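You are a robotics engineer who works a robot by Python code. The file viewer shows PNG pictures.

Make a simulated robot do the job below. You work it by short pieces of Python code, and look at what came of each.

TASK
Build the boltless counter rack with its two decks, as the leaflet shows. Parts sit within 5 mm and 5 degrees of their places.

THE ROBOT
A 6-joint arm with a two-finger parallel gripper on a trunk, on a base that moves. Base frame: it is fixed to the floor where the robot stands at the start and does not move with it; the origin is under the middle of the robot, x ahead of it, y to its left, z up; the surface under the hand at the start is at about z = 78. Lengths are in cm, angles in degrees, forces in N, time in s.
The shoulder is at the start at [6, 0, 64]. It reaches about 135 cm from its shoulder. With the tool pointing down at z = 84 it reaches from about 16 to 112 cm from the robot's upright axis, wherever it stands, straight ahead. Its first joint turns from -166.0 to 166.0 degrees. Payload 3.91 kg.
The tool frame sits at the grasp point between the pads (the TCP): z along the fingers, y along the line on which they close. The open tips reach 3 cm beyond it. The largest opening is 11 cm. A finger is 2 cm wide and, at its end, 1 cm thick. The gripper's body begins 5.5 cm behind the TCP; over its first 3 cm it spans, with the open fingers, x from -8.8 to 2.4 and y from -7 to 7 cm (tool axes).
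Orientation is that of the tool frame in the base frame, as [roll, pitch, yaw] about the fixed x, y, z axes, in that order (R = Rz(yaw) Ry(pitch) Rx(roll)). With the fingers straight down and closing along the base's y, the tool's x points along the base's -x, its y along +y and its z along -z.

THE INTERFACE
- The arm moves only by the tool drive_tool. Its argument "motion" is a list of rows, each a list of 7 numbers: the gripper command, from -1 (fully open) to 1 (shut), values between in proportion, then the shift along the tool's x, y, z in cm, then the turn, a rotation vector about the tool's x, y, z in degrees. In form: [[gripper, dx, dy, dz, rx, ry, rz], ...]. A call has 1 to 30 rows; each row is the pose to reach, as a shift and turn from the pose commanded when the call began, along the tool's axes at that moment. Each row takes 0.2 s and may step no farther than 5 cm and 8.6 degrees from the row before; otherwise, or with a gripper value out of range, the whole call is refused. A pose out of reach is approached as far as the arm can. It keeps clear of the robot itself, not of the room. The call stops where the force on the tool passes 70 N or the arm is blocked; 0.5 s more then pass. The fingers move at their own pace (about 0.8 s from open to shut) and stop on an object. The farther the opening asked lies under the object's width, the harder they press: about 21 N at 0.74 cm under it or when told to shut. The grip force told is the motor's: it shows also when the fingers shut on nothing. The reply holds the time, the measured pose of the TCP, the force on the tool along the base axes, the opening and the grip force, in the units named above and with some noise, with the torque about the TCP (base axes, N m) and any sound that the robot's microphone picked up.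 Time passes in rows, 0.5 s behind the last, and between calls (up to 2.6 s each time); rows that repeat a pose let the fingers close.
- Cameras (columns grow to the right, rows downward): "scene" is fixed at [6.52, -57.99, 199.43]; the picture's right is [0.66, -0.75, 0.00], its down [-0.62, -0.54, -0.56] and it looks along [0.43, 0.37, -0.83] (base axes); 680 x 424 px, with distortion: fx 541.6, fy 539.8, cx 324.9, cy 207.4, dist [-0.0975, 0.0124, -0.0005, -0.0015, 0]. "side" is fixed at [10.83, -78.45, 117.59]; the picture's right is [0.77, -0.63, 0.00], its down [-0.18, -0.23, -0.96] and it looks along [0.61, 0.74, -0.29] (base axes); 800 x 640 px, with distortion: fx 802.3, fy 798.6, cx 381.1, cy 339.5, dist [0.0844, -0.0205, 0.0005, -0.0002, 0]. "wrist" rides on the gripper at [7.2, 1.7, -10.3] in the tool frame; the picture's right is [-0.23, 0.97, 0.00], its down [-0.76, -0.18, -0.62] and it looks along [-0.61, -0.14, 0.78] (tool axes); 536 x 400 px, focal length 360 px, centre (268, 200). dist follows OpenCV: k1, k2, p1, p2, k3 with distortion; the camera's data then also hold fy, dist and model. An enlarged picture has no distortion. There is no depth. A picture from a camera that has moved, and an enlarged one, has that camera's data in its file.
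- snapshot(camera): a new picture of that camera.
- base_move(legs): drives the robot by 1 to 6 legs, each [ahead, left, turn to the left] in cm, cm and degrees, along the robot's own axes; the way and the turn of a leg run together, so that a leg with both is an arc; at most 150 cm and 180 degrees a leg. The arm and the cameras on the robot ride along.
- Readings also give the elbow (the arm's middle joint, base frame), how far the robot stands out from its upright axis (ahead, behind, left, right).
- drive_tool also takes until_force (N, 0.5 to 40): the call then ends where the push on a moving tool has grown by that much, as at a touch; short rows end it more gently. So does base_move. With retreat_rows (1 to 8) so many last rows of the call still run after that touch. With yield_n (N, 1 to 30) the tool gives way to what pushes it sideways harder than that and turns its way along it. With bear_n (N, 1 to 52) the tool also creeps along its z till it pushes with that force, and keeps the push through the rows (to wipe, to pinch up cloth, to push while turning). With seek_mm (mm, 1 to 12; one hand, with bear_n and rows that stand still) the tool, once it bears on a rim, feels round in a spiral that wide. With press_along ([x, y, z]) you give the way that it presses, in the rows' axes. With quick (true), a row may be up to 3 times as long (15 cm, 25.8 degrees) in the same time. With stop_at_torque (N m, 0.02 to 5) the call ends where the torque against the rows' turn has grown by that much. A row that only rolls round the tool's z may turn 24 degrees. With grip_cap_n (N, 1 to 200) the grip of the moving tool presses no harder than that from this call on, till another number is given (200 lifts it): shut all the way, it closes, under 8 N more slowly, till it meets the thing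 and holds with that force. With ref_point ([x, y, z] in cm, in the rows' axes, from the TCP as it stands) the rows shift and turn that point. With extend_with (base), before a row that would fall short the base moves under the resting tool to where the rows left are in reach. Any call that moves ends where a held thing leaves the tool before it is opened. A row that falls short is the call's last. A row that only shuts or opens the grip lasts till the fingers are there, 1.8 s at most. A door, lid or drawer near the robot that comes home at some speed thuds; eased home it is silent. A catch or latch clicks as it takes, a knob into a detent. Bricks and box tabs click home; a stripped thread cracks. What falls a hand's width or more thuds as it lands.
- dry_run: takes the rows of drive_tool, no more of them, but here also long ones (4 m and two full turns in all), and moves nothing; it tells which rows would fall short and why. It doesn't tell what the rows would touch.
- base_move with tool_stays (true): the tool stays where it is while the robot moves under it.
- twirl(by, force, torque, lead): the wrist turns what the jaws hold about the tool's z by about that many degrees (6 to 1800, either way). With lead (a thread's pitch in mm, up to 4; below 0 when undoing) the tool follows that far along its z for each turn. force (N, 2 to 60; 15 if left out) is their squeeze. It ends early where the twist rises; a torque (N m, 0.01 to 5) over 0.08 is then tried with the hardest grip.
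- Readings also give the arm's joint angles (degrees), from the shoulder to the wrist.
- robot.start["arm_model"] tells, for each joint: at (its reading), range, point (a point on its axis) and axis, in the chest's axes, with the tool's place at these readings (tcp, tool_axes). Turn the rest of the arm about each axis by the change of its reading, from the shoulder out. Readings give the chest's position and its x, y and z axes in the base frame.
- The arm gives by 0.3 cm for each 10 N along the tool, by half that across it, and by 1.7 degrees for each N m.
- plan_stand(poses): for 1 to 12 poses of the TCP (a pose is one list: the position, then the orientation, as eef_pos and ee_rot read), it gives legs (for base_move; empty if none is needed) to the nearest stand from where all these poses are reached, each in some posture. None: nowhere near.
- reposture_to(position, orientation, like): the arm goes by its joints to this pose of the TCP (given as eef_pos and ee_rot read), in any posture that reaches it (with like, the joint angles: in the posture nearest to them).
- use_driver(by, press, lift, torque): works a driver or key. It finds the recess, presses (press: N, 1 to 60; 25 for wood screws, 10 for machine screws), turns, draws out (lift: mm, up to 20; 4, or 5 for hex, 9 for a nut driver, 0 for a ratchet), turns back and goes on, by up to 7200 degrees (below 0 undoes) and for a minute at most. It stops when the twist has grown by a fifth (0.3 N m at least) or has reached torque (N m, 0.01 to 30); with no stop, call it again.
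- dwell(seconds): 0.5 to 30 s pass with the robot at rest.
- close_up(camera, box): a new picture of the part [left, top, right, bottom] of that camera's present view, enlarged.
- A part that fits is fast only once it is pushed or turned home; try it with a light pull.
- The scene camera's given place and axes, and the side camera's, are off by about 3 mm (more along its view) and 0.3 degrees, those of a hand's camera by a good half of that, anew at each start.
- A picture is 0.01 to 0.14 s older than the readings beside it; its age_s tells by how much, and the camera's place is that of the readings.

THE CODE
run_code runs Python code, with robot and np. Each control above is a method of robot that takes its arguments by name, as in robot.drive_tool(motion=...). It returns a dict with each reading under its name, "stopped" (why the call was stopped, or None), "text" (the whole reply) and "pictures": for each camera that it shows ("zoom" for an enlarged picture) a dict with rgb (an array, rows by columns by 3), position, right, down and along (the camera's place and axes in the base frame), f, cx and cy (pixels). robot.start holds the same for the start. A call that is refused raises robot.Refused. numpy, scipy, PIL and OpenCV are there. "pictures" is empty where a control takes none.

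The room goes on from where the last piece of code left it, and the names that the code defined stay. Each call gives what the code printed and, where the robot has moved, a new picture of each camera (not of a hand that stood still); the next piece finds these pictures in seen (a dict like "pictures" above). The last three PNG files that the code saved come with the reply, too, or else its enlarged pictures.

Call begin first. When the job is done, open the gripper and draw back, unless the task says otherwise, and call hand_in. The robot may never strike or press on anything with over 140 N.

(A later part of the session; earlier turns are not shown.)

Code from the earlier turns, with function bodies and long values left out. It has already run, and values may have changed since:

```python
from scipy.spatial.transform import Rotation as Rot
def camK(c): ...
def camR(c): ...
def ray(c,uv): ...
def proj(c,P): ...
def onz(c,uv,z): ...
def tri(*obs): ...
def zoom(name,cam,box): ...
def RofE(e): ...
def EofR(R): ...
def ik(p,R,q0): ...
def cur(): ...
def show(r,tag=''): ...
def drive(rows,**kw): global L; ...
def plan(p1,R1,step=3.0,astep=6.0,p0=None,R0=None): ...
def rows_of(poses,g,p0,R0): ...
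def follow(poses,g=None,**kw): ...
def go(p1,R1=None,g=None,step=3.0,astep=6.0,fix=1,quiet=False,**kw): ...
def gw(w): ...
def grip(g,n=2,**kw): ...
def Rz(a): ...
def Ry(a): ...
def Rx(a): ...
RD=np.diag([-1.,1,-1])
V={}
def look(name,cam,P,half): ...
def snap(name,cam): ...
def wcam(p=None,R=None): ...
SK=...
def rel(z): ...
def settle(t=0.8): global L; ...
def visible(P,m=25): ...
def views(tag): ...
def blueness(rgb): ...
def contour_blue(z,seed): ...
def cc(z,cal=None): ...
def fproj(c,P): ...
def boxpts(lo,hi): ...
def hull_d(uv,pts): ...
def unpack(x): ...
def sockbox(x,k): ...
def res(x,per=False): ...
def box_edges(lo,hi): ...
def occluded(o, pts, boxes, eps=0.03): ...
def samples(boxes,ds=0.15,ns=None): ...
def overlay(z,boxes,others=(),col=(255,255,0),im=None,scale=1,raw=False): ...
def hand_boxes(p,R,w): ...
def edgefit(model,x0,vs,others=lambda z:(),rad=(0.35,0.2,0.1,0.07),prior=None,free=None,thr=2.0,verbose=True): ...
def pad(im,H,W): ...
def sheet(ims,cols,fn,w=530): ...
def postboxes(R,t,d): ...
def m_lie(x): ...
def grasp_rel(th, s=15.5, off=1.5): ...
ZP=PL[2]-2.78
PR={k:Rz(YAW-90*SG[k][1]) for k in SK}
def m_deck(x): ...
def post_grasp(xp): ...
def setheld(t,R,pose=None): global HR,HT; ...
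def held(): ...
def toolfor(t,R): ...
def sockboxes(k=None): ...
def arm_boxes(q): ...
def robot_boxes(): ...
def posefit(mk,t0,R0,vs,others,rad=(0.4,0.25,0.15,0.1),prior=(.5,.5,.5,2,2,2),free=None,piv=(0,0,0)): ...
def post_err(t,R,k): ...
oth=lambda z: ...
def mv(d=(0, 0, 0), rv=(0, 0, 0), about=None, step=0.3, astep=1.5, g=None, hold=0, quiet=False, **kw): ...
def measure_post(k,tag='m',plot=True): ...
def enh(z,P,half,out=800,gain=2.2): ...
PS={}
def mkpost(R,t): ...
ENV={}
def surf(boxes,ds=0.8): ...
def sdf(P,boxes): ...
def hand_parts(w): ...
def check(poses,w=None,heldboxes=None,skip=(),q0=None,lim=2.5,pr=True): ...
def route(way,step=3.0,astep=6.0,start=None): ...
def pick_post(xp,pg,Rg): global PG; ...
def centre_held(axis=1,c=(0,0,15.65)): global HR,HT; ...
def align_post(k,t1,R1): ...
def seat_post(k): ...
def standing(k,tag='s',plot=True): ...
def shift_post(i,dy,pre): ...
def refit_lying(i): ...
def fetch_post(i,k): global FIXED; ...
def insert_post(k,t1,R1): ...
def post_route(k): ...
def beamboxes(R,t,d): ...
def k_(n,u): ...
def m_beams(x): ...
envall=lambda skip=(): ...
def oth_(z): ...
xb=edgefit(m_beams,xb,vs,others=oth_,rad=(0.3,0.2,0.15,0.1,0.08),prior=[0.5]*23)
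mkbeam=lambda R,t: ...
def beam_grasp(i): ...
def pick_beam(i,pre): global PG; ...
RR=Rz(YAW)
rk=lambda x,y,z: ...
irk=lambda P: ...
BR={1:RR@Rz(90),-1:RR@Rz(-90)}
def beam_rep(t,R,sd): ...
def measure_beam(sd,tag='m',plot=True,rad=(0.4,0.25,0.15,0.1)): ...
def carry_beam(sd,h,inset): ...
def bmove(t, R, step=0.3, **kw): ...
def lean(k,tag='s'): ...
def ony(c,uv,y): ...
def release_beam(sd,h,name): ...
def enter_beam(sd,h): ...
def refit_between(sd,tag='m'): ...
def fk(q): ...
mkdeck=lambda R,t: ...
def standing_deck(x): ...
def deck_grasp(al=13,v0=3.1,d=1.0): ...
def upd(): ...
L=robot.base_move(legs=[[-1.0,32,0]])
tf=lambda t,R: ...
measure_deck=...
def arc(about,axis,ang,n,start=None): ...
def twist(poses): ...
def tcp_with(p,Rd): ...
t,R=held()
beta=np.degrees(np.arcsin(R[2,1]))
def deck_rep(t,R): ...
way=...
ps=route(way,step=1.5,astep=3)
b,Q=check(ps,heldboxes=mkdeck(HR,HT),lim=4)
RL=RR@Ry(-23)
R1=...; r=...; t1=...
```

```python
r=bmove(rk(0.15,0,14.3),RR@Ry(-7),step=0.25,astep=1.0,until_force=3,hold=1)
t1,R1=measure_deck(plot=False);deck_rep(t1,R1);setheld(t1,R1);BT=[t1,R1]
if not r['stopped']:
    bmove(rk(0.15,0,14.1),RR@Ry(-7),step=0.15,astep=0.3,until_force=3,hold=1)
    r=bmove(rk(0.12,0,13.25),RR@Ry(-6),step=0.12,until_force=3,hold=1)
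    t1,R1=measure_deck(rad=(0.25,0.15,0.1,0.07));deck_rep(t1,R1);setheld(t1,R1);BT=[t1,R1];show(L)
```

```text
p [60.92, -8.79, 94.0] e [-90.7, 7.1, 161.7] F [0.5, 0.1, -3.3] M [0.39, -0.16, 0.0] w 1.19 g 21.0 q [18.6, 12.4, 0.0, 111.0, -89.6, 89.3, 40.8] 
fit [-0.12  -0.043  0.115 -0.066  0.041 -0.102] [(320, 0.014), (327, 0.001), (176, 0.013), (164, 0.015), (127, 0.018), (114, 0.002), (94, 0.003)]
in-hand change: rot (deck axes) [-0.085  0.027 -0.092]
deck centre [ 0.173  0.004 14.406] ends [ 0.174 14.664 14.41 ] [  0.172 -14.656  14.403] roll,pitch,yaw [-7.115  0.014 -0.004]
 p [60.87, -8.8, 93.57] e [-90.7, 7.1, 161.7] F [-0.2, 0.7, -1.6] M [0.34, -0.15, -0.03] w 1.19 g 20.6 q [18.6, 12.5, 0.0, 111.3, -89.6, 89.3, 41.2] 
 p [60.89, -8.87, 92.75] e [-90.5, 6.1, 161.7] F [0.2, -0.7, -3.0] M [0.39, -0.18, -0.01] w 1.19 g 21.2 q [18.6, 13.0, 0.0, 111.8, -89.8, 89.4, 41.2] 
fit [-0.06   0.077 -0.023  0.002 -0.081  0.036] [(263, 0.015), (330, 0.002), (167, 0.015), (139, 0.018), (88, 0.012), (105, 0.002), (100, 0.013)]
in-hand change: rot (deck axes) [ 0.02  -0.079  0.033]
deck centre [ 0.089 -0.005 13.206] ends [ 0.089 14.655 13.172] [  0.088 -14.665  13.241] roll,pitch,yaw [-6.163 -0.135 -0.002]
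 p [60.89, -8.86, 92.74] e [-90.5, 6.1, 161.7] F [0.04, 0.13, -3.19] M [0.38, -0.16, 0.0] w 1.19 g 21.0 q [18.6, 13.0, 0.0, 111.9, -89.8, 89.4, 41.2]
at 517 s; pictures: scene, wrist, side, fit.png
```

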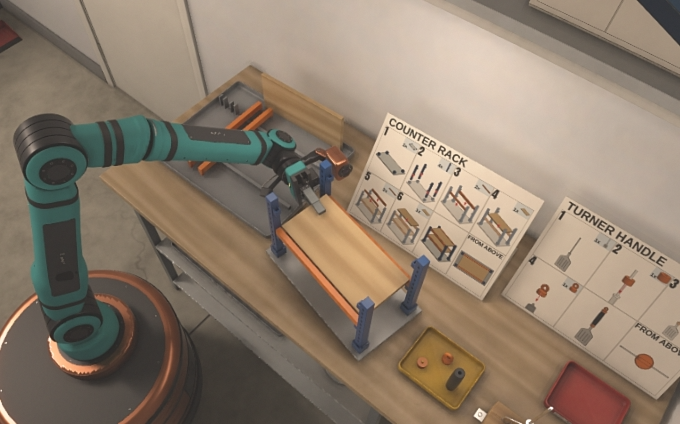

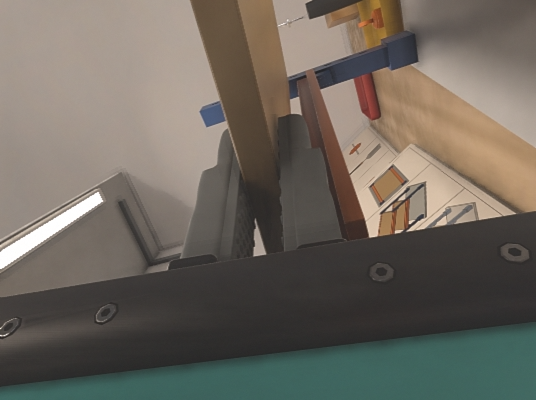

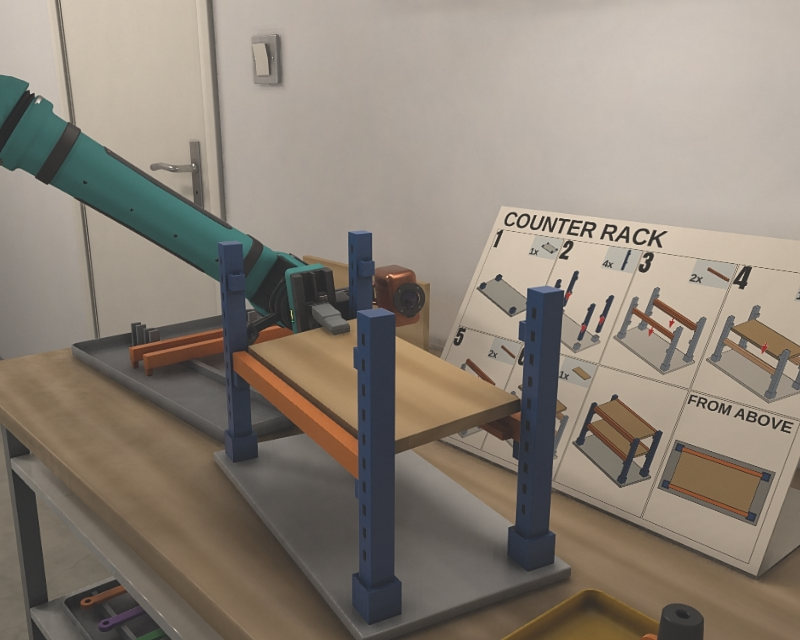

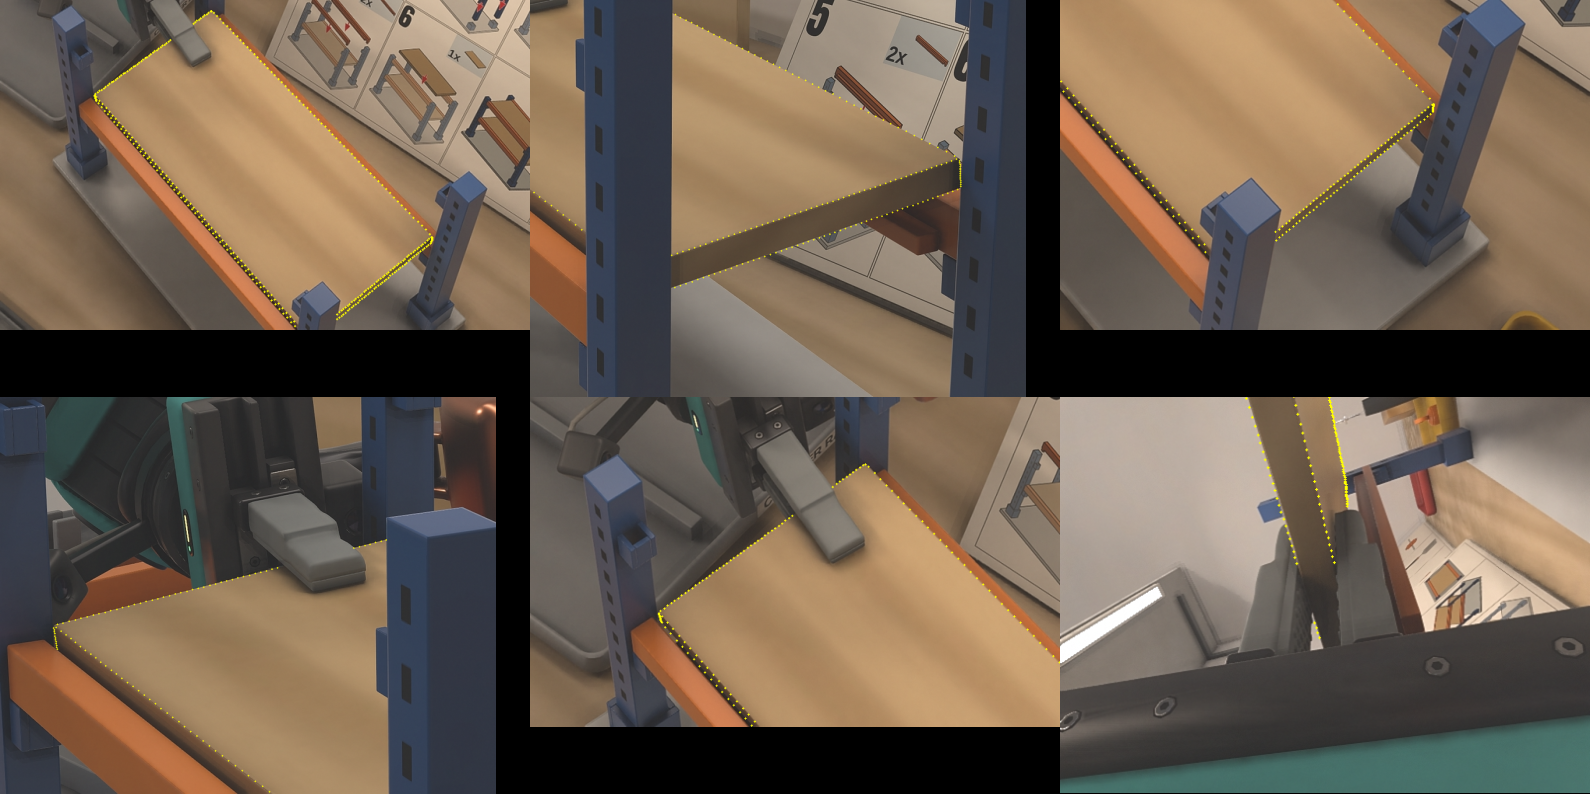

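```python
r=bmove(rk(-0.05,0,13.0),RR@Ry(-5),step=0.08,astep=0.4,until_force=3,hold=1)
t1,R1=measure_deck(plot=False,rad=(0.25,0.15,0.1,0.07));deck_rep(t1,R1);setheld(t1,R1);BT=[t1,R1]
r=bmove(rk(-0.03,0,12.3),RR,step=0.07,astep=0.4,until_force=2.5,hold=1)
t1,R1=measure_deck(rad=(0.25,0.15,0.1,0.07));deck_rep(t1,R1);setheld(t1,R1);BT=[t1,R1];show(L)
```

```text
p [60.69, -8.72, 92.43] e [-90.2, 4.7, 161.7] F [0.6, 0.3, -2.7] M [0.4, -0.16, -0.03] w 1.19 g 21.0 q [18.6, 13.1, 0.0, 112.2, -90.1, 89.6, 40.2] 
fit [ 0.075 -0.101  0.07   0.013  0.049  0.071] [(261, 0.009), (330, 0.003), (167, 0.015), (164, 0.017), (88, 0.005), (117, 0.017), (96, 0.091)]
in-hand change: rot (deck axes) [0.01 0.05 0.07]
deck centre [-0.038  0.018 13.069] ends [-0.05  14.678 13.006] [ -0.027 -14.642  13.132] roll,pitch,yaw [-4.686 -0.246  0.045]
 p [60.82, -8.84, 91.62] e [-90.1, -0.1, 161.8] F [-0.1, -0.6, -3.1] M [0.36, -0.21, -0.02] w 1.19 g 21.0 q [18.7, 13.6, 0.0, 112.6, -90.2, 89.6, 36.5] 
fit [-0.081  0.074 -0.096 -0.049 -0.104 -0.049] [(261, 0.014), (270, 0.002), (167, 0.009), (137, 0.018), (89, 0.009), (102, 0.017), (103, 0.017)]
in-hand change: rot (deck axes) [-0.028 -0.112 -0.049]
deck centre [ 0.03  -0.03  12.263] ends [ 0.007 14.63  12.328] [  0.053 -14.69   12.197] roll,pitch,yaw [-0.026  0.256  0.091]
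 p [60.82, -8.84, 91.61] e [-90.1, -0.1, 161.8] F [-0.09, -0.15, -3.35] M [0.41, -0.17, -0.05] w 1.19 g 21.3 q [18.7, 13.6, 0.0, 112.6, -90.2, 89.6, 36.4]
at 523 s; pictures: scene, wrist, side, fit.png
```

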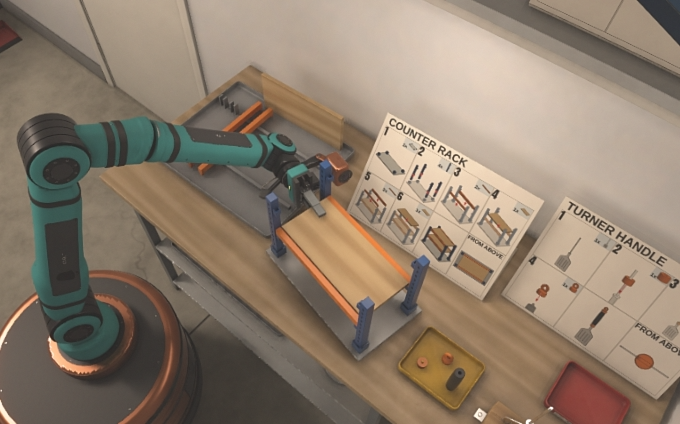

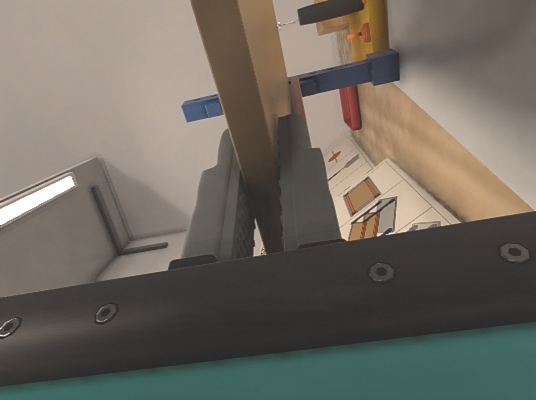

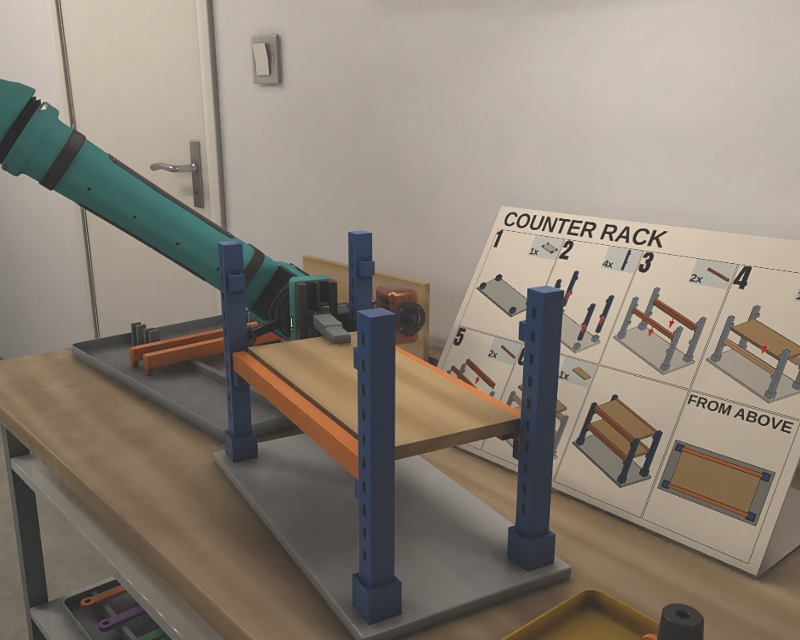

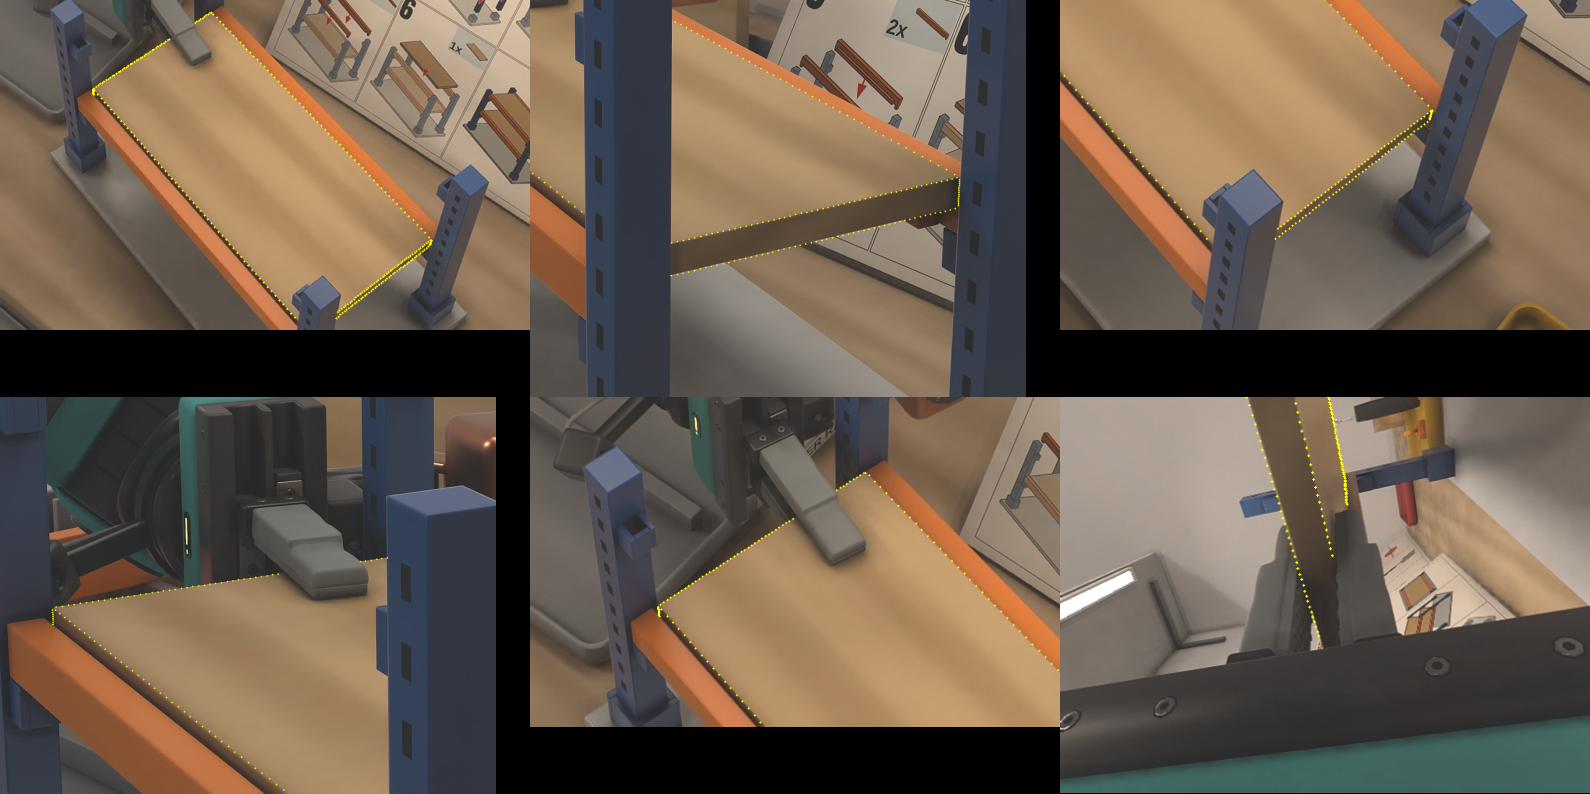

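```python
r=mv([0,0,-0.7],step=0.06,until_force=3.5)
settle();show(L)
t1,R1=measure_deck(plot=False,rad=(0.25,0.15,0.1,0.07));deck_rep(t1,R1);setheld(t1,R1);BT=[t1,R1]
def release_deck(name,h):
    grip(gw(3.4),4);settle();show(L)
    ENV[name]=mkdeck(RR,rk(0,0,h))
    p,R=cur();ps=route([(p+RR@[0,7,0],R),(p+RR@[0,10,8],R)],step=0.7)
    check(ps,lim=1.5)
    r=follow(ps[:11],until_force=4)
    if not r['stopped']: follow(ps[11::3]+[ps[-1]])
    settle();show(L)
def check_deck(name,h):
    t=rk(0,0,h);R=RR;tag='k'
    look(tag+'a','side',t,13);look(tag+'b','scene',t,14);look(tag+'c','side',t+R@[0,-13,0],7);look(tag+'d','scene',t+R@[0,-13,0],8);look(tag+'e','side',t+R@[0,13,0],7);look(tag+'f','scene',t+R@[0,13,0],8)
    ev=envall([name])+robot_boxes()
    t1,R1=posefit(mkdeck,t,R,[V[tag+n] for n in 'abcdef'],lambda z:ev,rad=(0.3,0.2,0.1,0.07),prior=(.4,.4,.4,1,1,1));deck_rep(t1,R1)
    ENV[name]=mkdeck(R1,t1)
    sheet([V[tag+n]['rgb'] for n in 'cdef'],2,'fit.png',700)
if irk(t1)[2]<12.05:
    release_deck('shelf1',11.87);check_deck('shelf1',11.87)
```

```text
p [60.71, -8.67, 91.13] e [-89.9, 0.0, 161.7] F [-0.8, 0.2, -0.5] M [0.23, -0.11, -0.05] w 1.19 g 20.9 q [18.6, 13.9, 0.0, 112.9, -90.4, 89.8, 37.0] STOP stopped in row 11: the force on the tool changed by as much as was asked; the commanded pose now lies on the row's line, as far along as the tool got
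 p [60.7, -8.67, 91.13] e [-89.9, 0.0, 161.7] F [-1.0, 0.25, -0.55] M [0.22, -0.14, -0.05] w 1.19 g 20.9 q [18.6, 13.9, 0.0, 112.9, -90.4, 89.8, 37.0] 
fit [ 0.032 -0.133  0.051 -0.151 -0.363 -0.069] [(222, 0.017), (258, 0.004), (147, 0.007), (130, 0.018), (73, 0.015), (99, 0.023), (98, 0.046)]
in-hand change: rot (deck axes) [-0.08  -0.385 -0.068]
deck centre [-0.104 -0.002 11.88 ] ends [-0.084 14.658 11.871] [ -0.124 -14.662  11.889] roll,pitch,yaw [-0.484 -0.035 -0.077]
grip p [60.74, -8.68, 91.08] e [-89.9, -0.1, 161.7] F [-0.17, -0.08, -0.36] M [0.0, 0.02, 0.01] w 3.37 g 0.0 q [18.7, 13.9, 0.0, 112.9, -90.3, 89.7, 36.9] 
 p [60.73, -8.68, 91.08] e [-89.9, -0.1, 161.7] F [0.17, -0.05, -0.04] M [0.02, -0.03, 0.03] w 3.37 g 0.1 q [18.7, 13.9, 0.0, 112.9, -90.3, 89.7, 36.9] 
clear: {('fingers', 'shelf1'): (1.01, 0)} | q min [ 10.  10.   0. 109. -90.  90.  29.] max [ 18.  14.   0. 113. -86.  97.  37.] jump 0.6
 p [62.64, 1.06, 99.07] e [-89.9, -0.1, 161.7] F [-0.21, 0.22, -0.25] M [-0.01, -0.02, 0.03] w 3.37 g 0.0 q [9.9, 9.7, 0.0, 109.2, -86.0, 97.4, 29.3] 
fit [-0.127  0.014  0.028 -0.074 -0.368  0.044] [(235, 0.015), (259, 0.005), (149, 0.013), (122, 0.015), (85, 0.014), (110, 0.022)]
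deck centre [-0.127 -0.01  11.898] ends [-0.139 14.65  11.897] [ -0.116 -14.67   11.899] roll,pitch,yaw [-0.375 -0.004  0.044]
at 535 s; pictures: scene, wrist, side, fit.png
```

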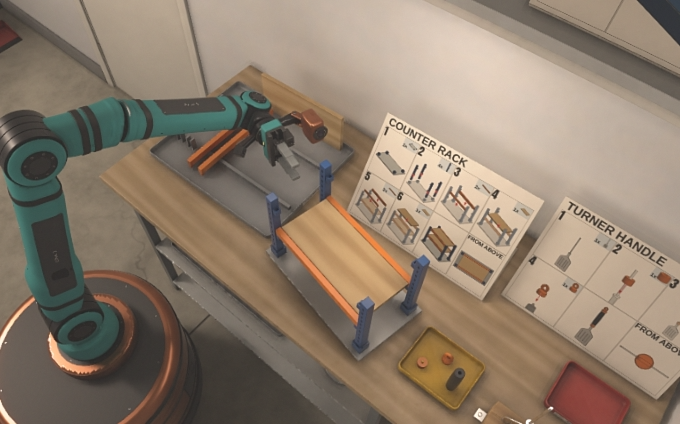

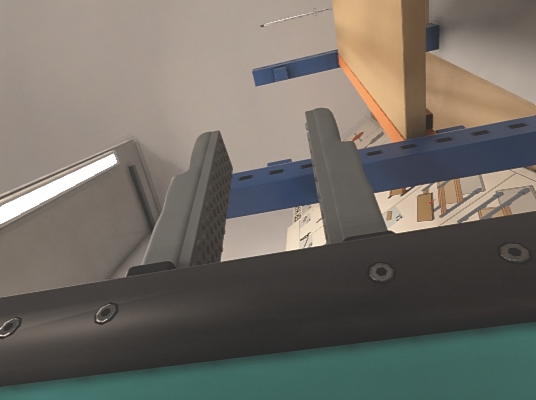

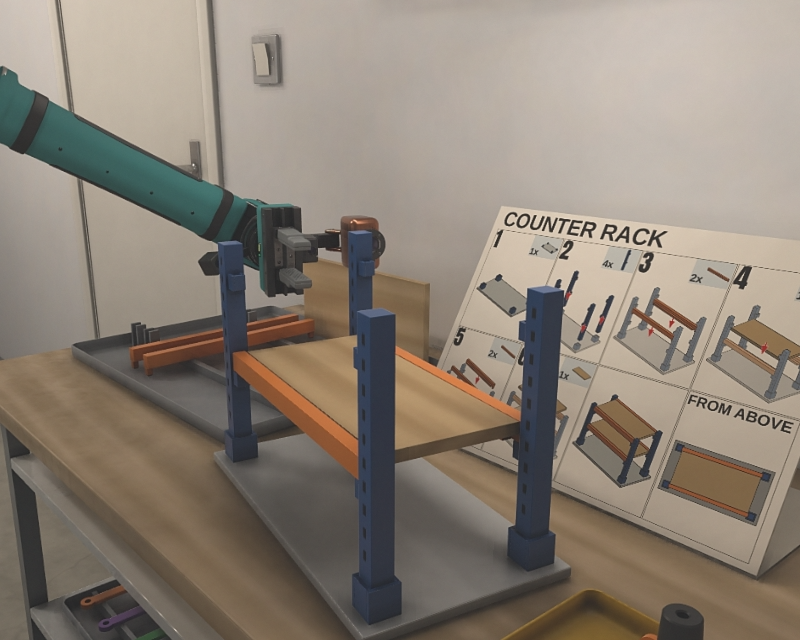

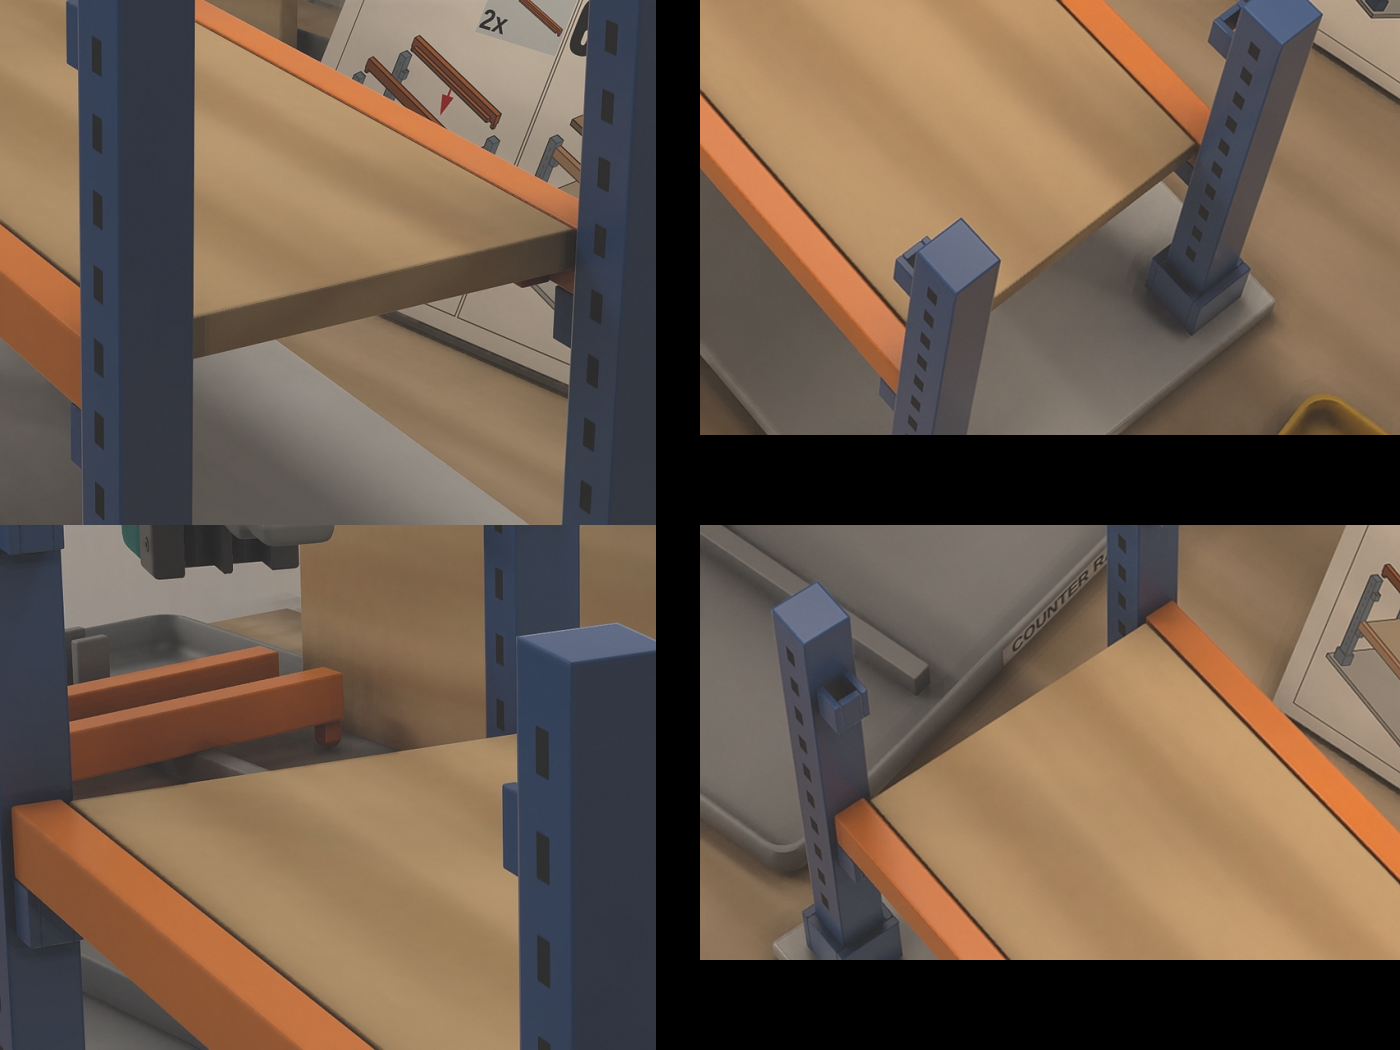

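```python
p,R=cur()
ps=route([(p+[0,4,12],R),([64,20,114],Rz(-10)@RD)]);b,Q=check(ps,lim=4)
follow(ps);settle();upd()
def refit_posts():
    ims=[]
    for k in 'ABCD':
        t=np.r_[SK[k][:2],ZP];tag='s'
        look(tag+'b','side',t+[0,0,12],13);look(tag+'a','side',t+[0,0,21],4);look(tag+'c','scene',t+[0,0,21],5);look(tag+'d','scene',t+[0,0,10],9)
        fx=envall(['post'+k])+robot_boxes();vs=[V[tag+n] for n in 'bacd']
        t1,R1=posefit(mkpost,t,PR[k],vs,lambda z:fx,prior=(.05,.05,.1,2,2,1),rad=(0.3,0.2,0.1,0.07))
        print('   ',k,'foot',RR.T@(t1-t),'top offset',RR.T@(t1+R1@[0,0,24]-t-[0,0,24]),'yaw',np.degrees(Rot.from_matrix(R1@PR[k].T).as_rotvec())[2].round(2))
        PS[k]=(t1,R1);ENV['post'+k]=mkpost(R1,t1);ims.append(overlay(vs[3],mkpost(R1,t1)+sockboxes(k),fx))
    sheet(ims,2,'fit.png',600)
refit_posts()
look('b_c3','scene',[70,30,81],12);look('b_s4','side',[68,31,81],14)
m2=lambda x: mkbeam(Rz(x[2]),np.r_[x[:2],79.885])+mkbeam(Rz(x[5]),np.r_[x[3:5],79.885])
x2=edgefit(m2,xb[6:12],[V['b_c3'],V['b_s4']],others=lambda z:envall()+robot_boxes(),rad=(0.3,0.2,0.1));print(x2-xb[6:12])
```

```text
clear: {} | q min [  4.   2.   0.  81. -87.  97.  -1.] max [ 11.   9.   0. 107.   0. 101.  27.] jump 5.7
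fit [-0.046 -0.023  0.036  0.073  0.017 -0.29 ] [(305, 0.017), (184, 0.015), (261, 0.019), (289, 0.02)]
    A foot [-0.041 -0.031  0.036] top offset [-0.028 -0.06   0.036] yaw -0.29
fit [-0.032 -0.022  0.024  0.059  0.072 -0.537] [(191, 0.001), (171, 0.005), (218, 0.019), (192, 0.019)]
    B foot [-0.027 -0.027  0.024] top offset [ 0.007 -0.046  0.024] yaw -0.54
fit [ 0.034 -0.012  0.04   0.007 -0.047  1.402] [(255, 0.019), (127, 0.011), (241, 0.014), (255, 0.017)]
    C foot [ 0.036 -0.005  0.04 ] top offset [ 0.017 -0.012  0.04 ] yaw 1.4
fit [-0.039 -0.034  0.039 -0.057  0.089 -0.303] [(252, 0.002), (123, 0.013), (258, 0.015), (265, 0.018)]
    D foot [-0.032 -0.04   0.039] top offset [ 0.    -0.01   0.039] yaw -0.3
fit [69.615 29.738  2.195 69.412 34.218  2.224] [(726, 0.026), (491, 0.023)]
[-0.027  0.051 -0.14  -0.052  0.03  -0.103]
at 541 s; pictures: scene, wrist, side, fit.png
```

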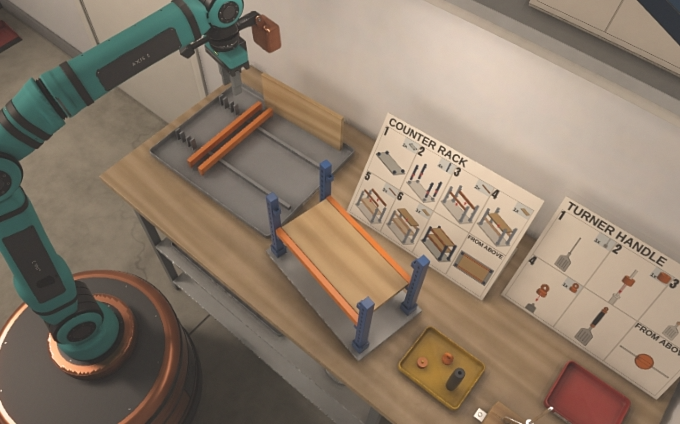

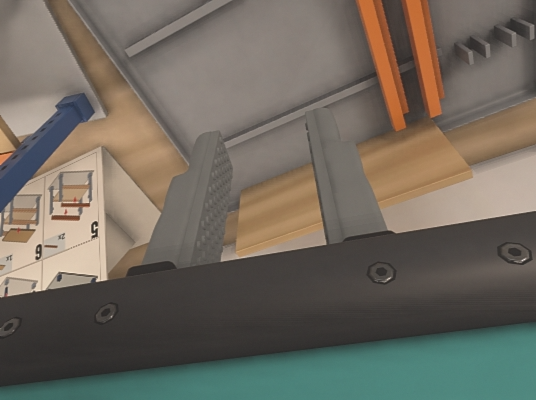

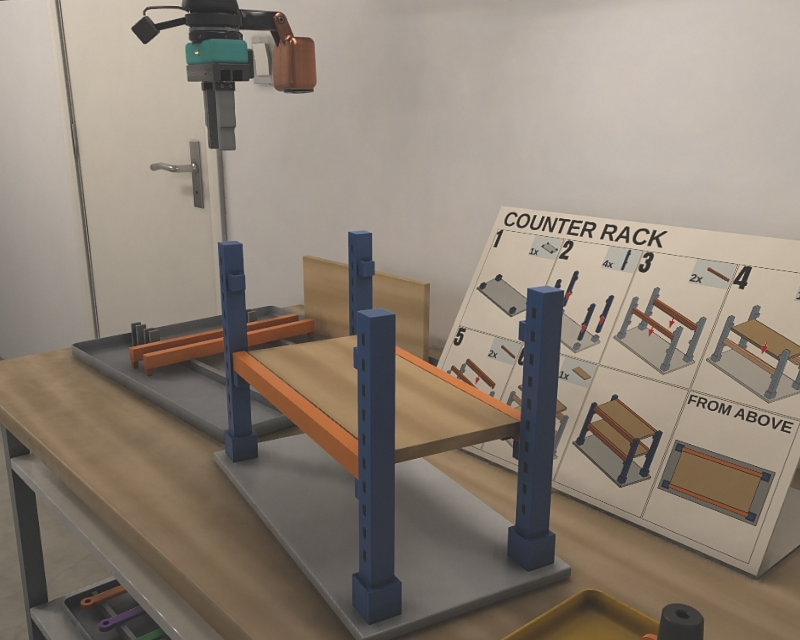

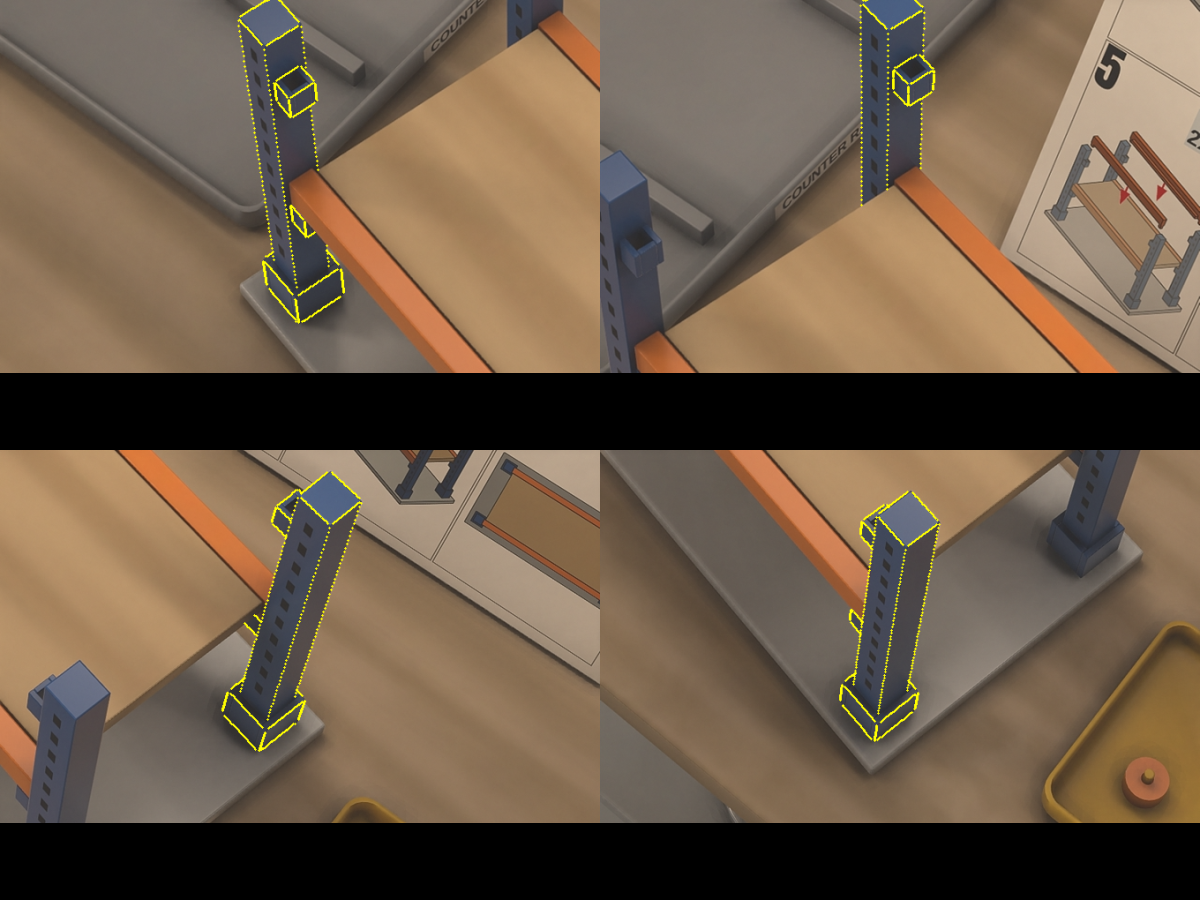

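```python
ok=pick_beam(2,[])
if ok:
    ps,ok=carry_beam(1,25.8,0.0)
if ok:
    follow(ps[:-2]);go(*ps[-1],step=1.0,fix=0)
    t1,R1=measure_beam(1)
```

```text
clear: {('fingers', 'lie2'): (1.71, 10), ('fingers', 'lie3'): (1.76, 10)} | q min [ 1.  2.  0. 84. -0. 69. -4.] max [  9.   6.   0. 105.   0.  94.  -1.] jump 2.9
clear: {('fingers', 'table'): (1.09, 0), ('fingers', 'lie2'): (0.45, 0), ('fingers', 'lie3'): (0.6, 0)} | q min [  1.   7.   0. 108.  -0.  64.  -4.] max [  1.   7.   0. 108.  -0.  64.  -4.] jump 0
 p [68.41, 30.13, 85.95] e [179.9, -0.2, -177.7] F [-0.5, -0.5, 0.2] M [0.03, -0.01, 0.05] w 3.37 g 0.0 q [1.4, 5.7, 0.0, 105.8, 0.0, 68.5, -3.7] 
 p [68.3, 30.2, 82.38] e [180.0, 0.2, -177.7] F [0.6, -0.7, -1.3] M [0.02, 0.05, -0.01] w 3.37 g 0.0 q [1.4, 6.6, 0.0, 108.6, 0.0, 64.5, -3.7] 
grip p [68.25, 30.16, 82.47] e [180.0, 0.2, -177.7] F [0.06, -0.12, 0.94] M [0.04, 0.22, 0.03] w 2.33 g 21.4 q [1.4, 6.6, 0.0, 108.6, 0.0, 64.4, -3.7] 
 p [68.25, 30.16, 82.47] e [180.0, 0.3, -177.7] F [-0.24, 0.11, 1.08] M [0.02, -0.15, -0.01] w 2.33 g 21.2 q [1.4, 6.6, 0.0, 108.7, 0.1, 64.4, -3.7] 
 p [68.32, 30.16, 86.35] e [180.0, 0.1, -177.7] F [1.0, 0.3, -1.9] M [0.0, 0.06, 0.0] w 2.33 g 20.7 q [1.4, 5.4, 0.0, 105.7, 0.0, 68.8, -3.7] 
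 p [68.32, 30.15, 86.38] e [180.0, 0.1, -177.7] F [-0.16, -0.02, -1.29] M [0.02, 0.04, 0.0] w 2.33 g 20.9 q [1.4, 5.4, 0.0, 105.7, 0.0, 68.8, -3.7] 
clear: {('held', 'deck2'): (1.59, 1), ('held', 'postB'): (0.58, 26), ('held', 'postC'): (0.57, 26)} | q min [   1.    2.    0.   55.   -0.   72. -124.] max [ 45.  23.   0. 103.   0. 102.  -4.] jump 7.4
at 552 s; pictures: scene, wrist, side
```

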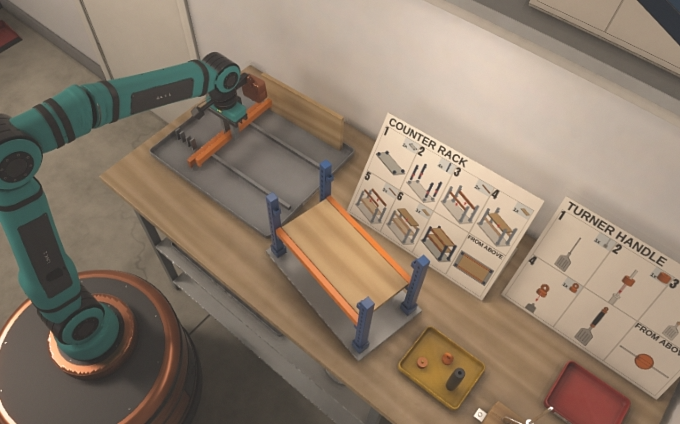

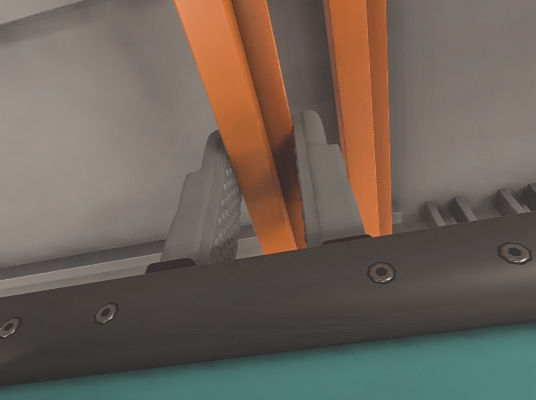

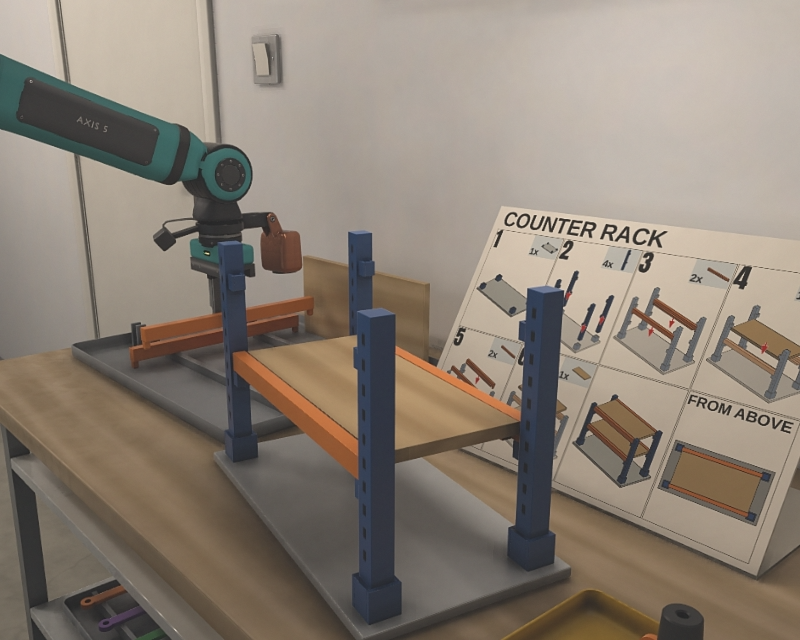

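```python
ps,ok=carry_beam(1,26.6,0.0)
if ok:
    follow(ps[:-2]);go(*ps[-1],step=1.0,fix=0)
    t1,R1=measure_beam(1)
```

```text
clear: {('held', 'deck2'): (1.59, 1), ('held', 'postB'): (1.38, 26), ('held', 'postC'): (1.36, 26)} | q min [   1.    2.    0.   55.   -0.   72. -124.] max [ 45.  23.   0. 103.   0. 102.  -4.] jump 7.4
 p [61.95, -24.49, 108.54] e [-179.8, 0.5, -100.9] F [-0.3, 0.1, -1.6] M [-0.04, 0.02, 0.0] w 2.33 g 21.3 q [44.7, 21.3, 0.0, 61.0, 0.5, 97.5, -123.8] 
beam centre [ 7.514 -0.001 26.67 ] +y end [ 7.536 14.899 26.722] -y end [  7.492 -14.901  26.618] rot(rack axes) [ 0.2   -0.2   -0.085]
fit [-0.004 -0.213  0.033  0.19   0.739  0.072] [(167, 0.008), (193, 0.017), (414, 0.016), None, (175, 0.039), (75, 0.027)]
beam centre [ 7.55  -0.211 26.702] +y end [ 7.554 14.689 26.767] -y end [  7.546 -15.11   26.638] rot(rack axes) [ 0.247  0.562 -0.015]
at 560 s; pictures: scene, wrist, side, fit.png
```

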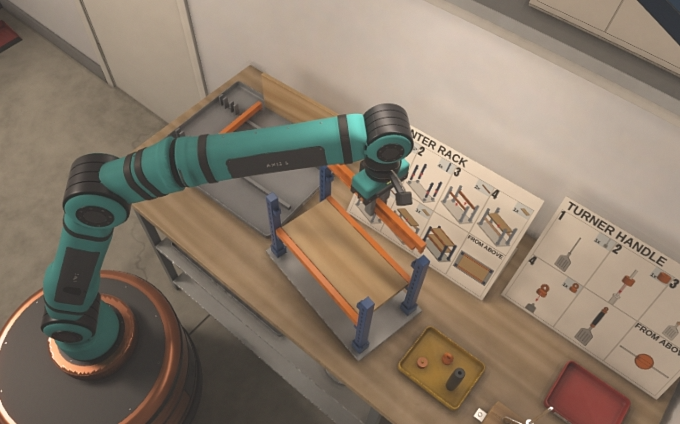

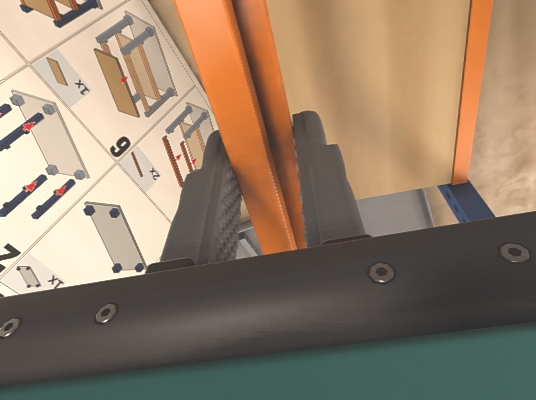

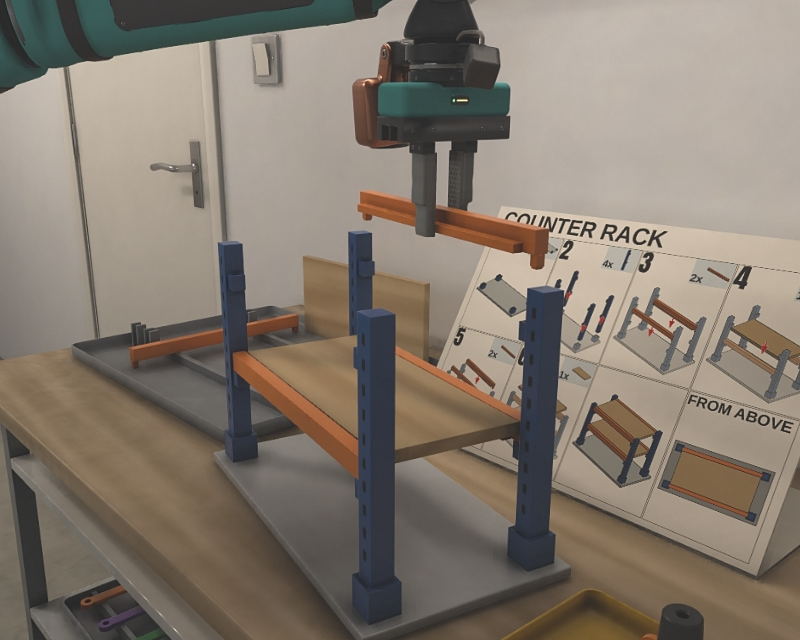

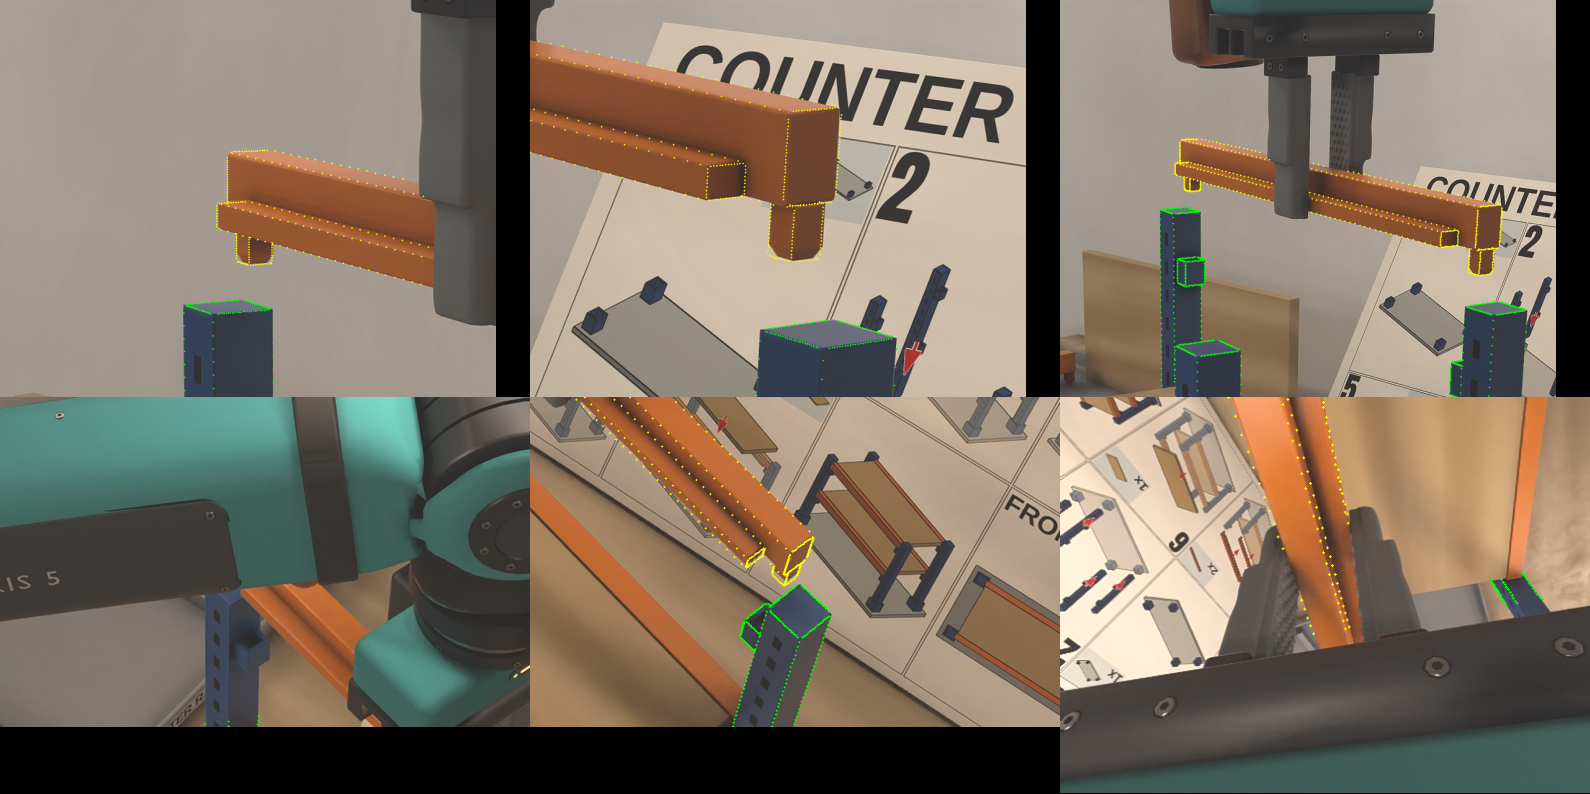

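```python
def mb_(sd,plot=False):
    global t1,R1,BT
    t1,R1=measure_beam(sd,plot=plot,rad=(0.3,0.2,0.1,0.07));setheld(t1,R1);BT=[t1,R1]
setheld(t1,R1);BT=[t1,R1]
bmove(rk(7.5,-0.02,25.6),BR[1],step=0.2,hold=1);mb_(1)
bmove(rk(7.5,-0.02,25.45),BR[1],step=0.1,hold=1)
r=bmove(rk(7.5,-0.02,22.6),BR[1],step=0.15,until_force=2.5,hold=1);mb_(1,True);show(L)
```

```text
p [61.98, -24.38, 107.4] e [-179.5, 0.2, -100.9] F [1.2, -0.1, -2.1] M [-0.02, 0.01, -0.01] w 2.33 g 21.2 q [44.6, 20.7, 0.0, 63.0, 0.4, 95.7, -123.7] 
beam centre [ 7.561 -0.102 25.549] +y end [ 7.565 14.798 25.535] -y end [  7.556 -15.002  25.563] rot(rack axes) [-0.053  0.262 -0.017]
fit [ 0.086  0.158  0.084 -0.018 -0.214  0.086] [(166, 0.01), (185, 0.016), (412, 0.016), None, (195, 0.015), (80, 0.016)]
beam centre [ 7.616  0.069 25.633] +y end [ 7.598 14.969 25.625] -y end [  7.634 -14.831  25.641] rot(rack axes) [-0.03   0.048  0.069]
 p [61.87, -24.45, 107.16] e [-179.5, 0.2, -100.9] F [-0.2, -0.1, -1.3] M [-0.01, 0.01, -0.01] w 2.33 g 20.9 q [44.7, 20.7, 0.0, 63.3, 0.5, 95.4, -123.8] 
 p [61.94, -24.35, 104.43] e [-179.5, 0.2, -100.9] F [-0.6, 0.3, -1.7] M [-0.03, 0.02, -0.03] w 2.33 g 21.0 q [44.7, 20.1, 0.0, 67.1, 0.4, 92.2, -123.8] 
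beam centre [ 7.507 -0.003 22.563] +y end [ 7.489 14.897 22.555] -y end [  7.525 -14.903  22.571] rot(rack axes) [-0.03   0.048  0.069]
fit [ 0.012 -0.044 -0.034  0.038  0.175 -0.033] [(161, 0.012), (131, 0.018), (348, 0.016), None, (154, 0.023), (79, 0.021)]
beam centre [ 7.527 -0.044 22.529] +y end [ 7.517 14.856 22.522] -y end [  7.536 -14.944  22.536] rot(rack axes) [-0.026  0.228  0.037]
 p [61.86, -24.43, 104.31] e [-179.5, 0.2, -100.9] F [-0.12, -0.33, -1.59] M [-0.03, 0.02, -0.01] w 2.33 g 21.0 q [44.7, 20.2, 0.0, 67.1, 0.4, 92.2, -123.8]
at 568 s; pictures: scene, wrist, side, fit.png
```

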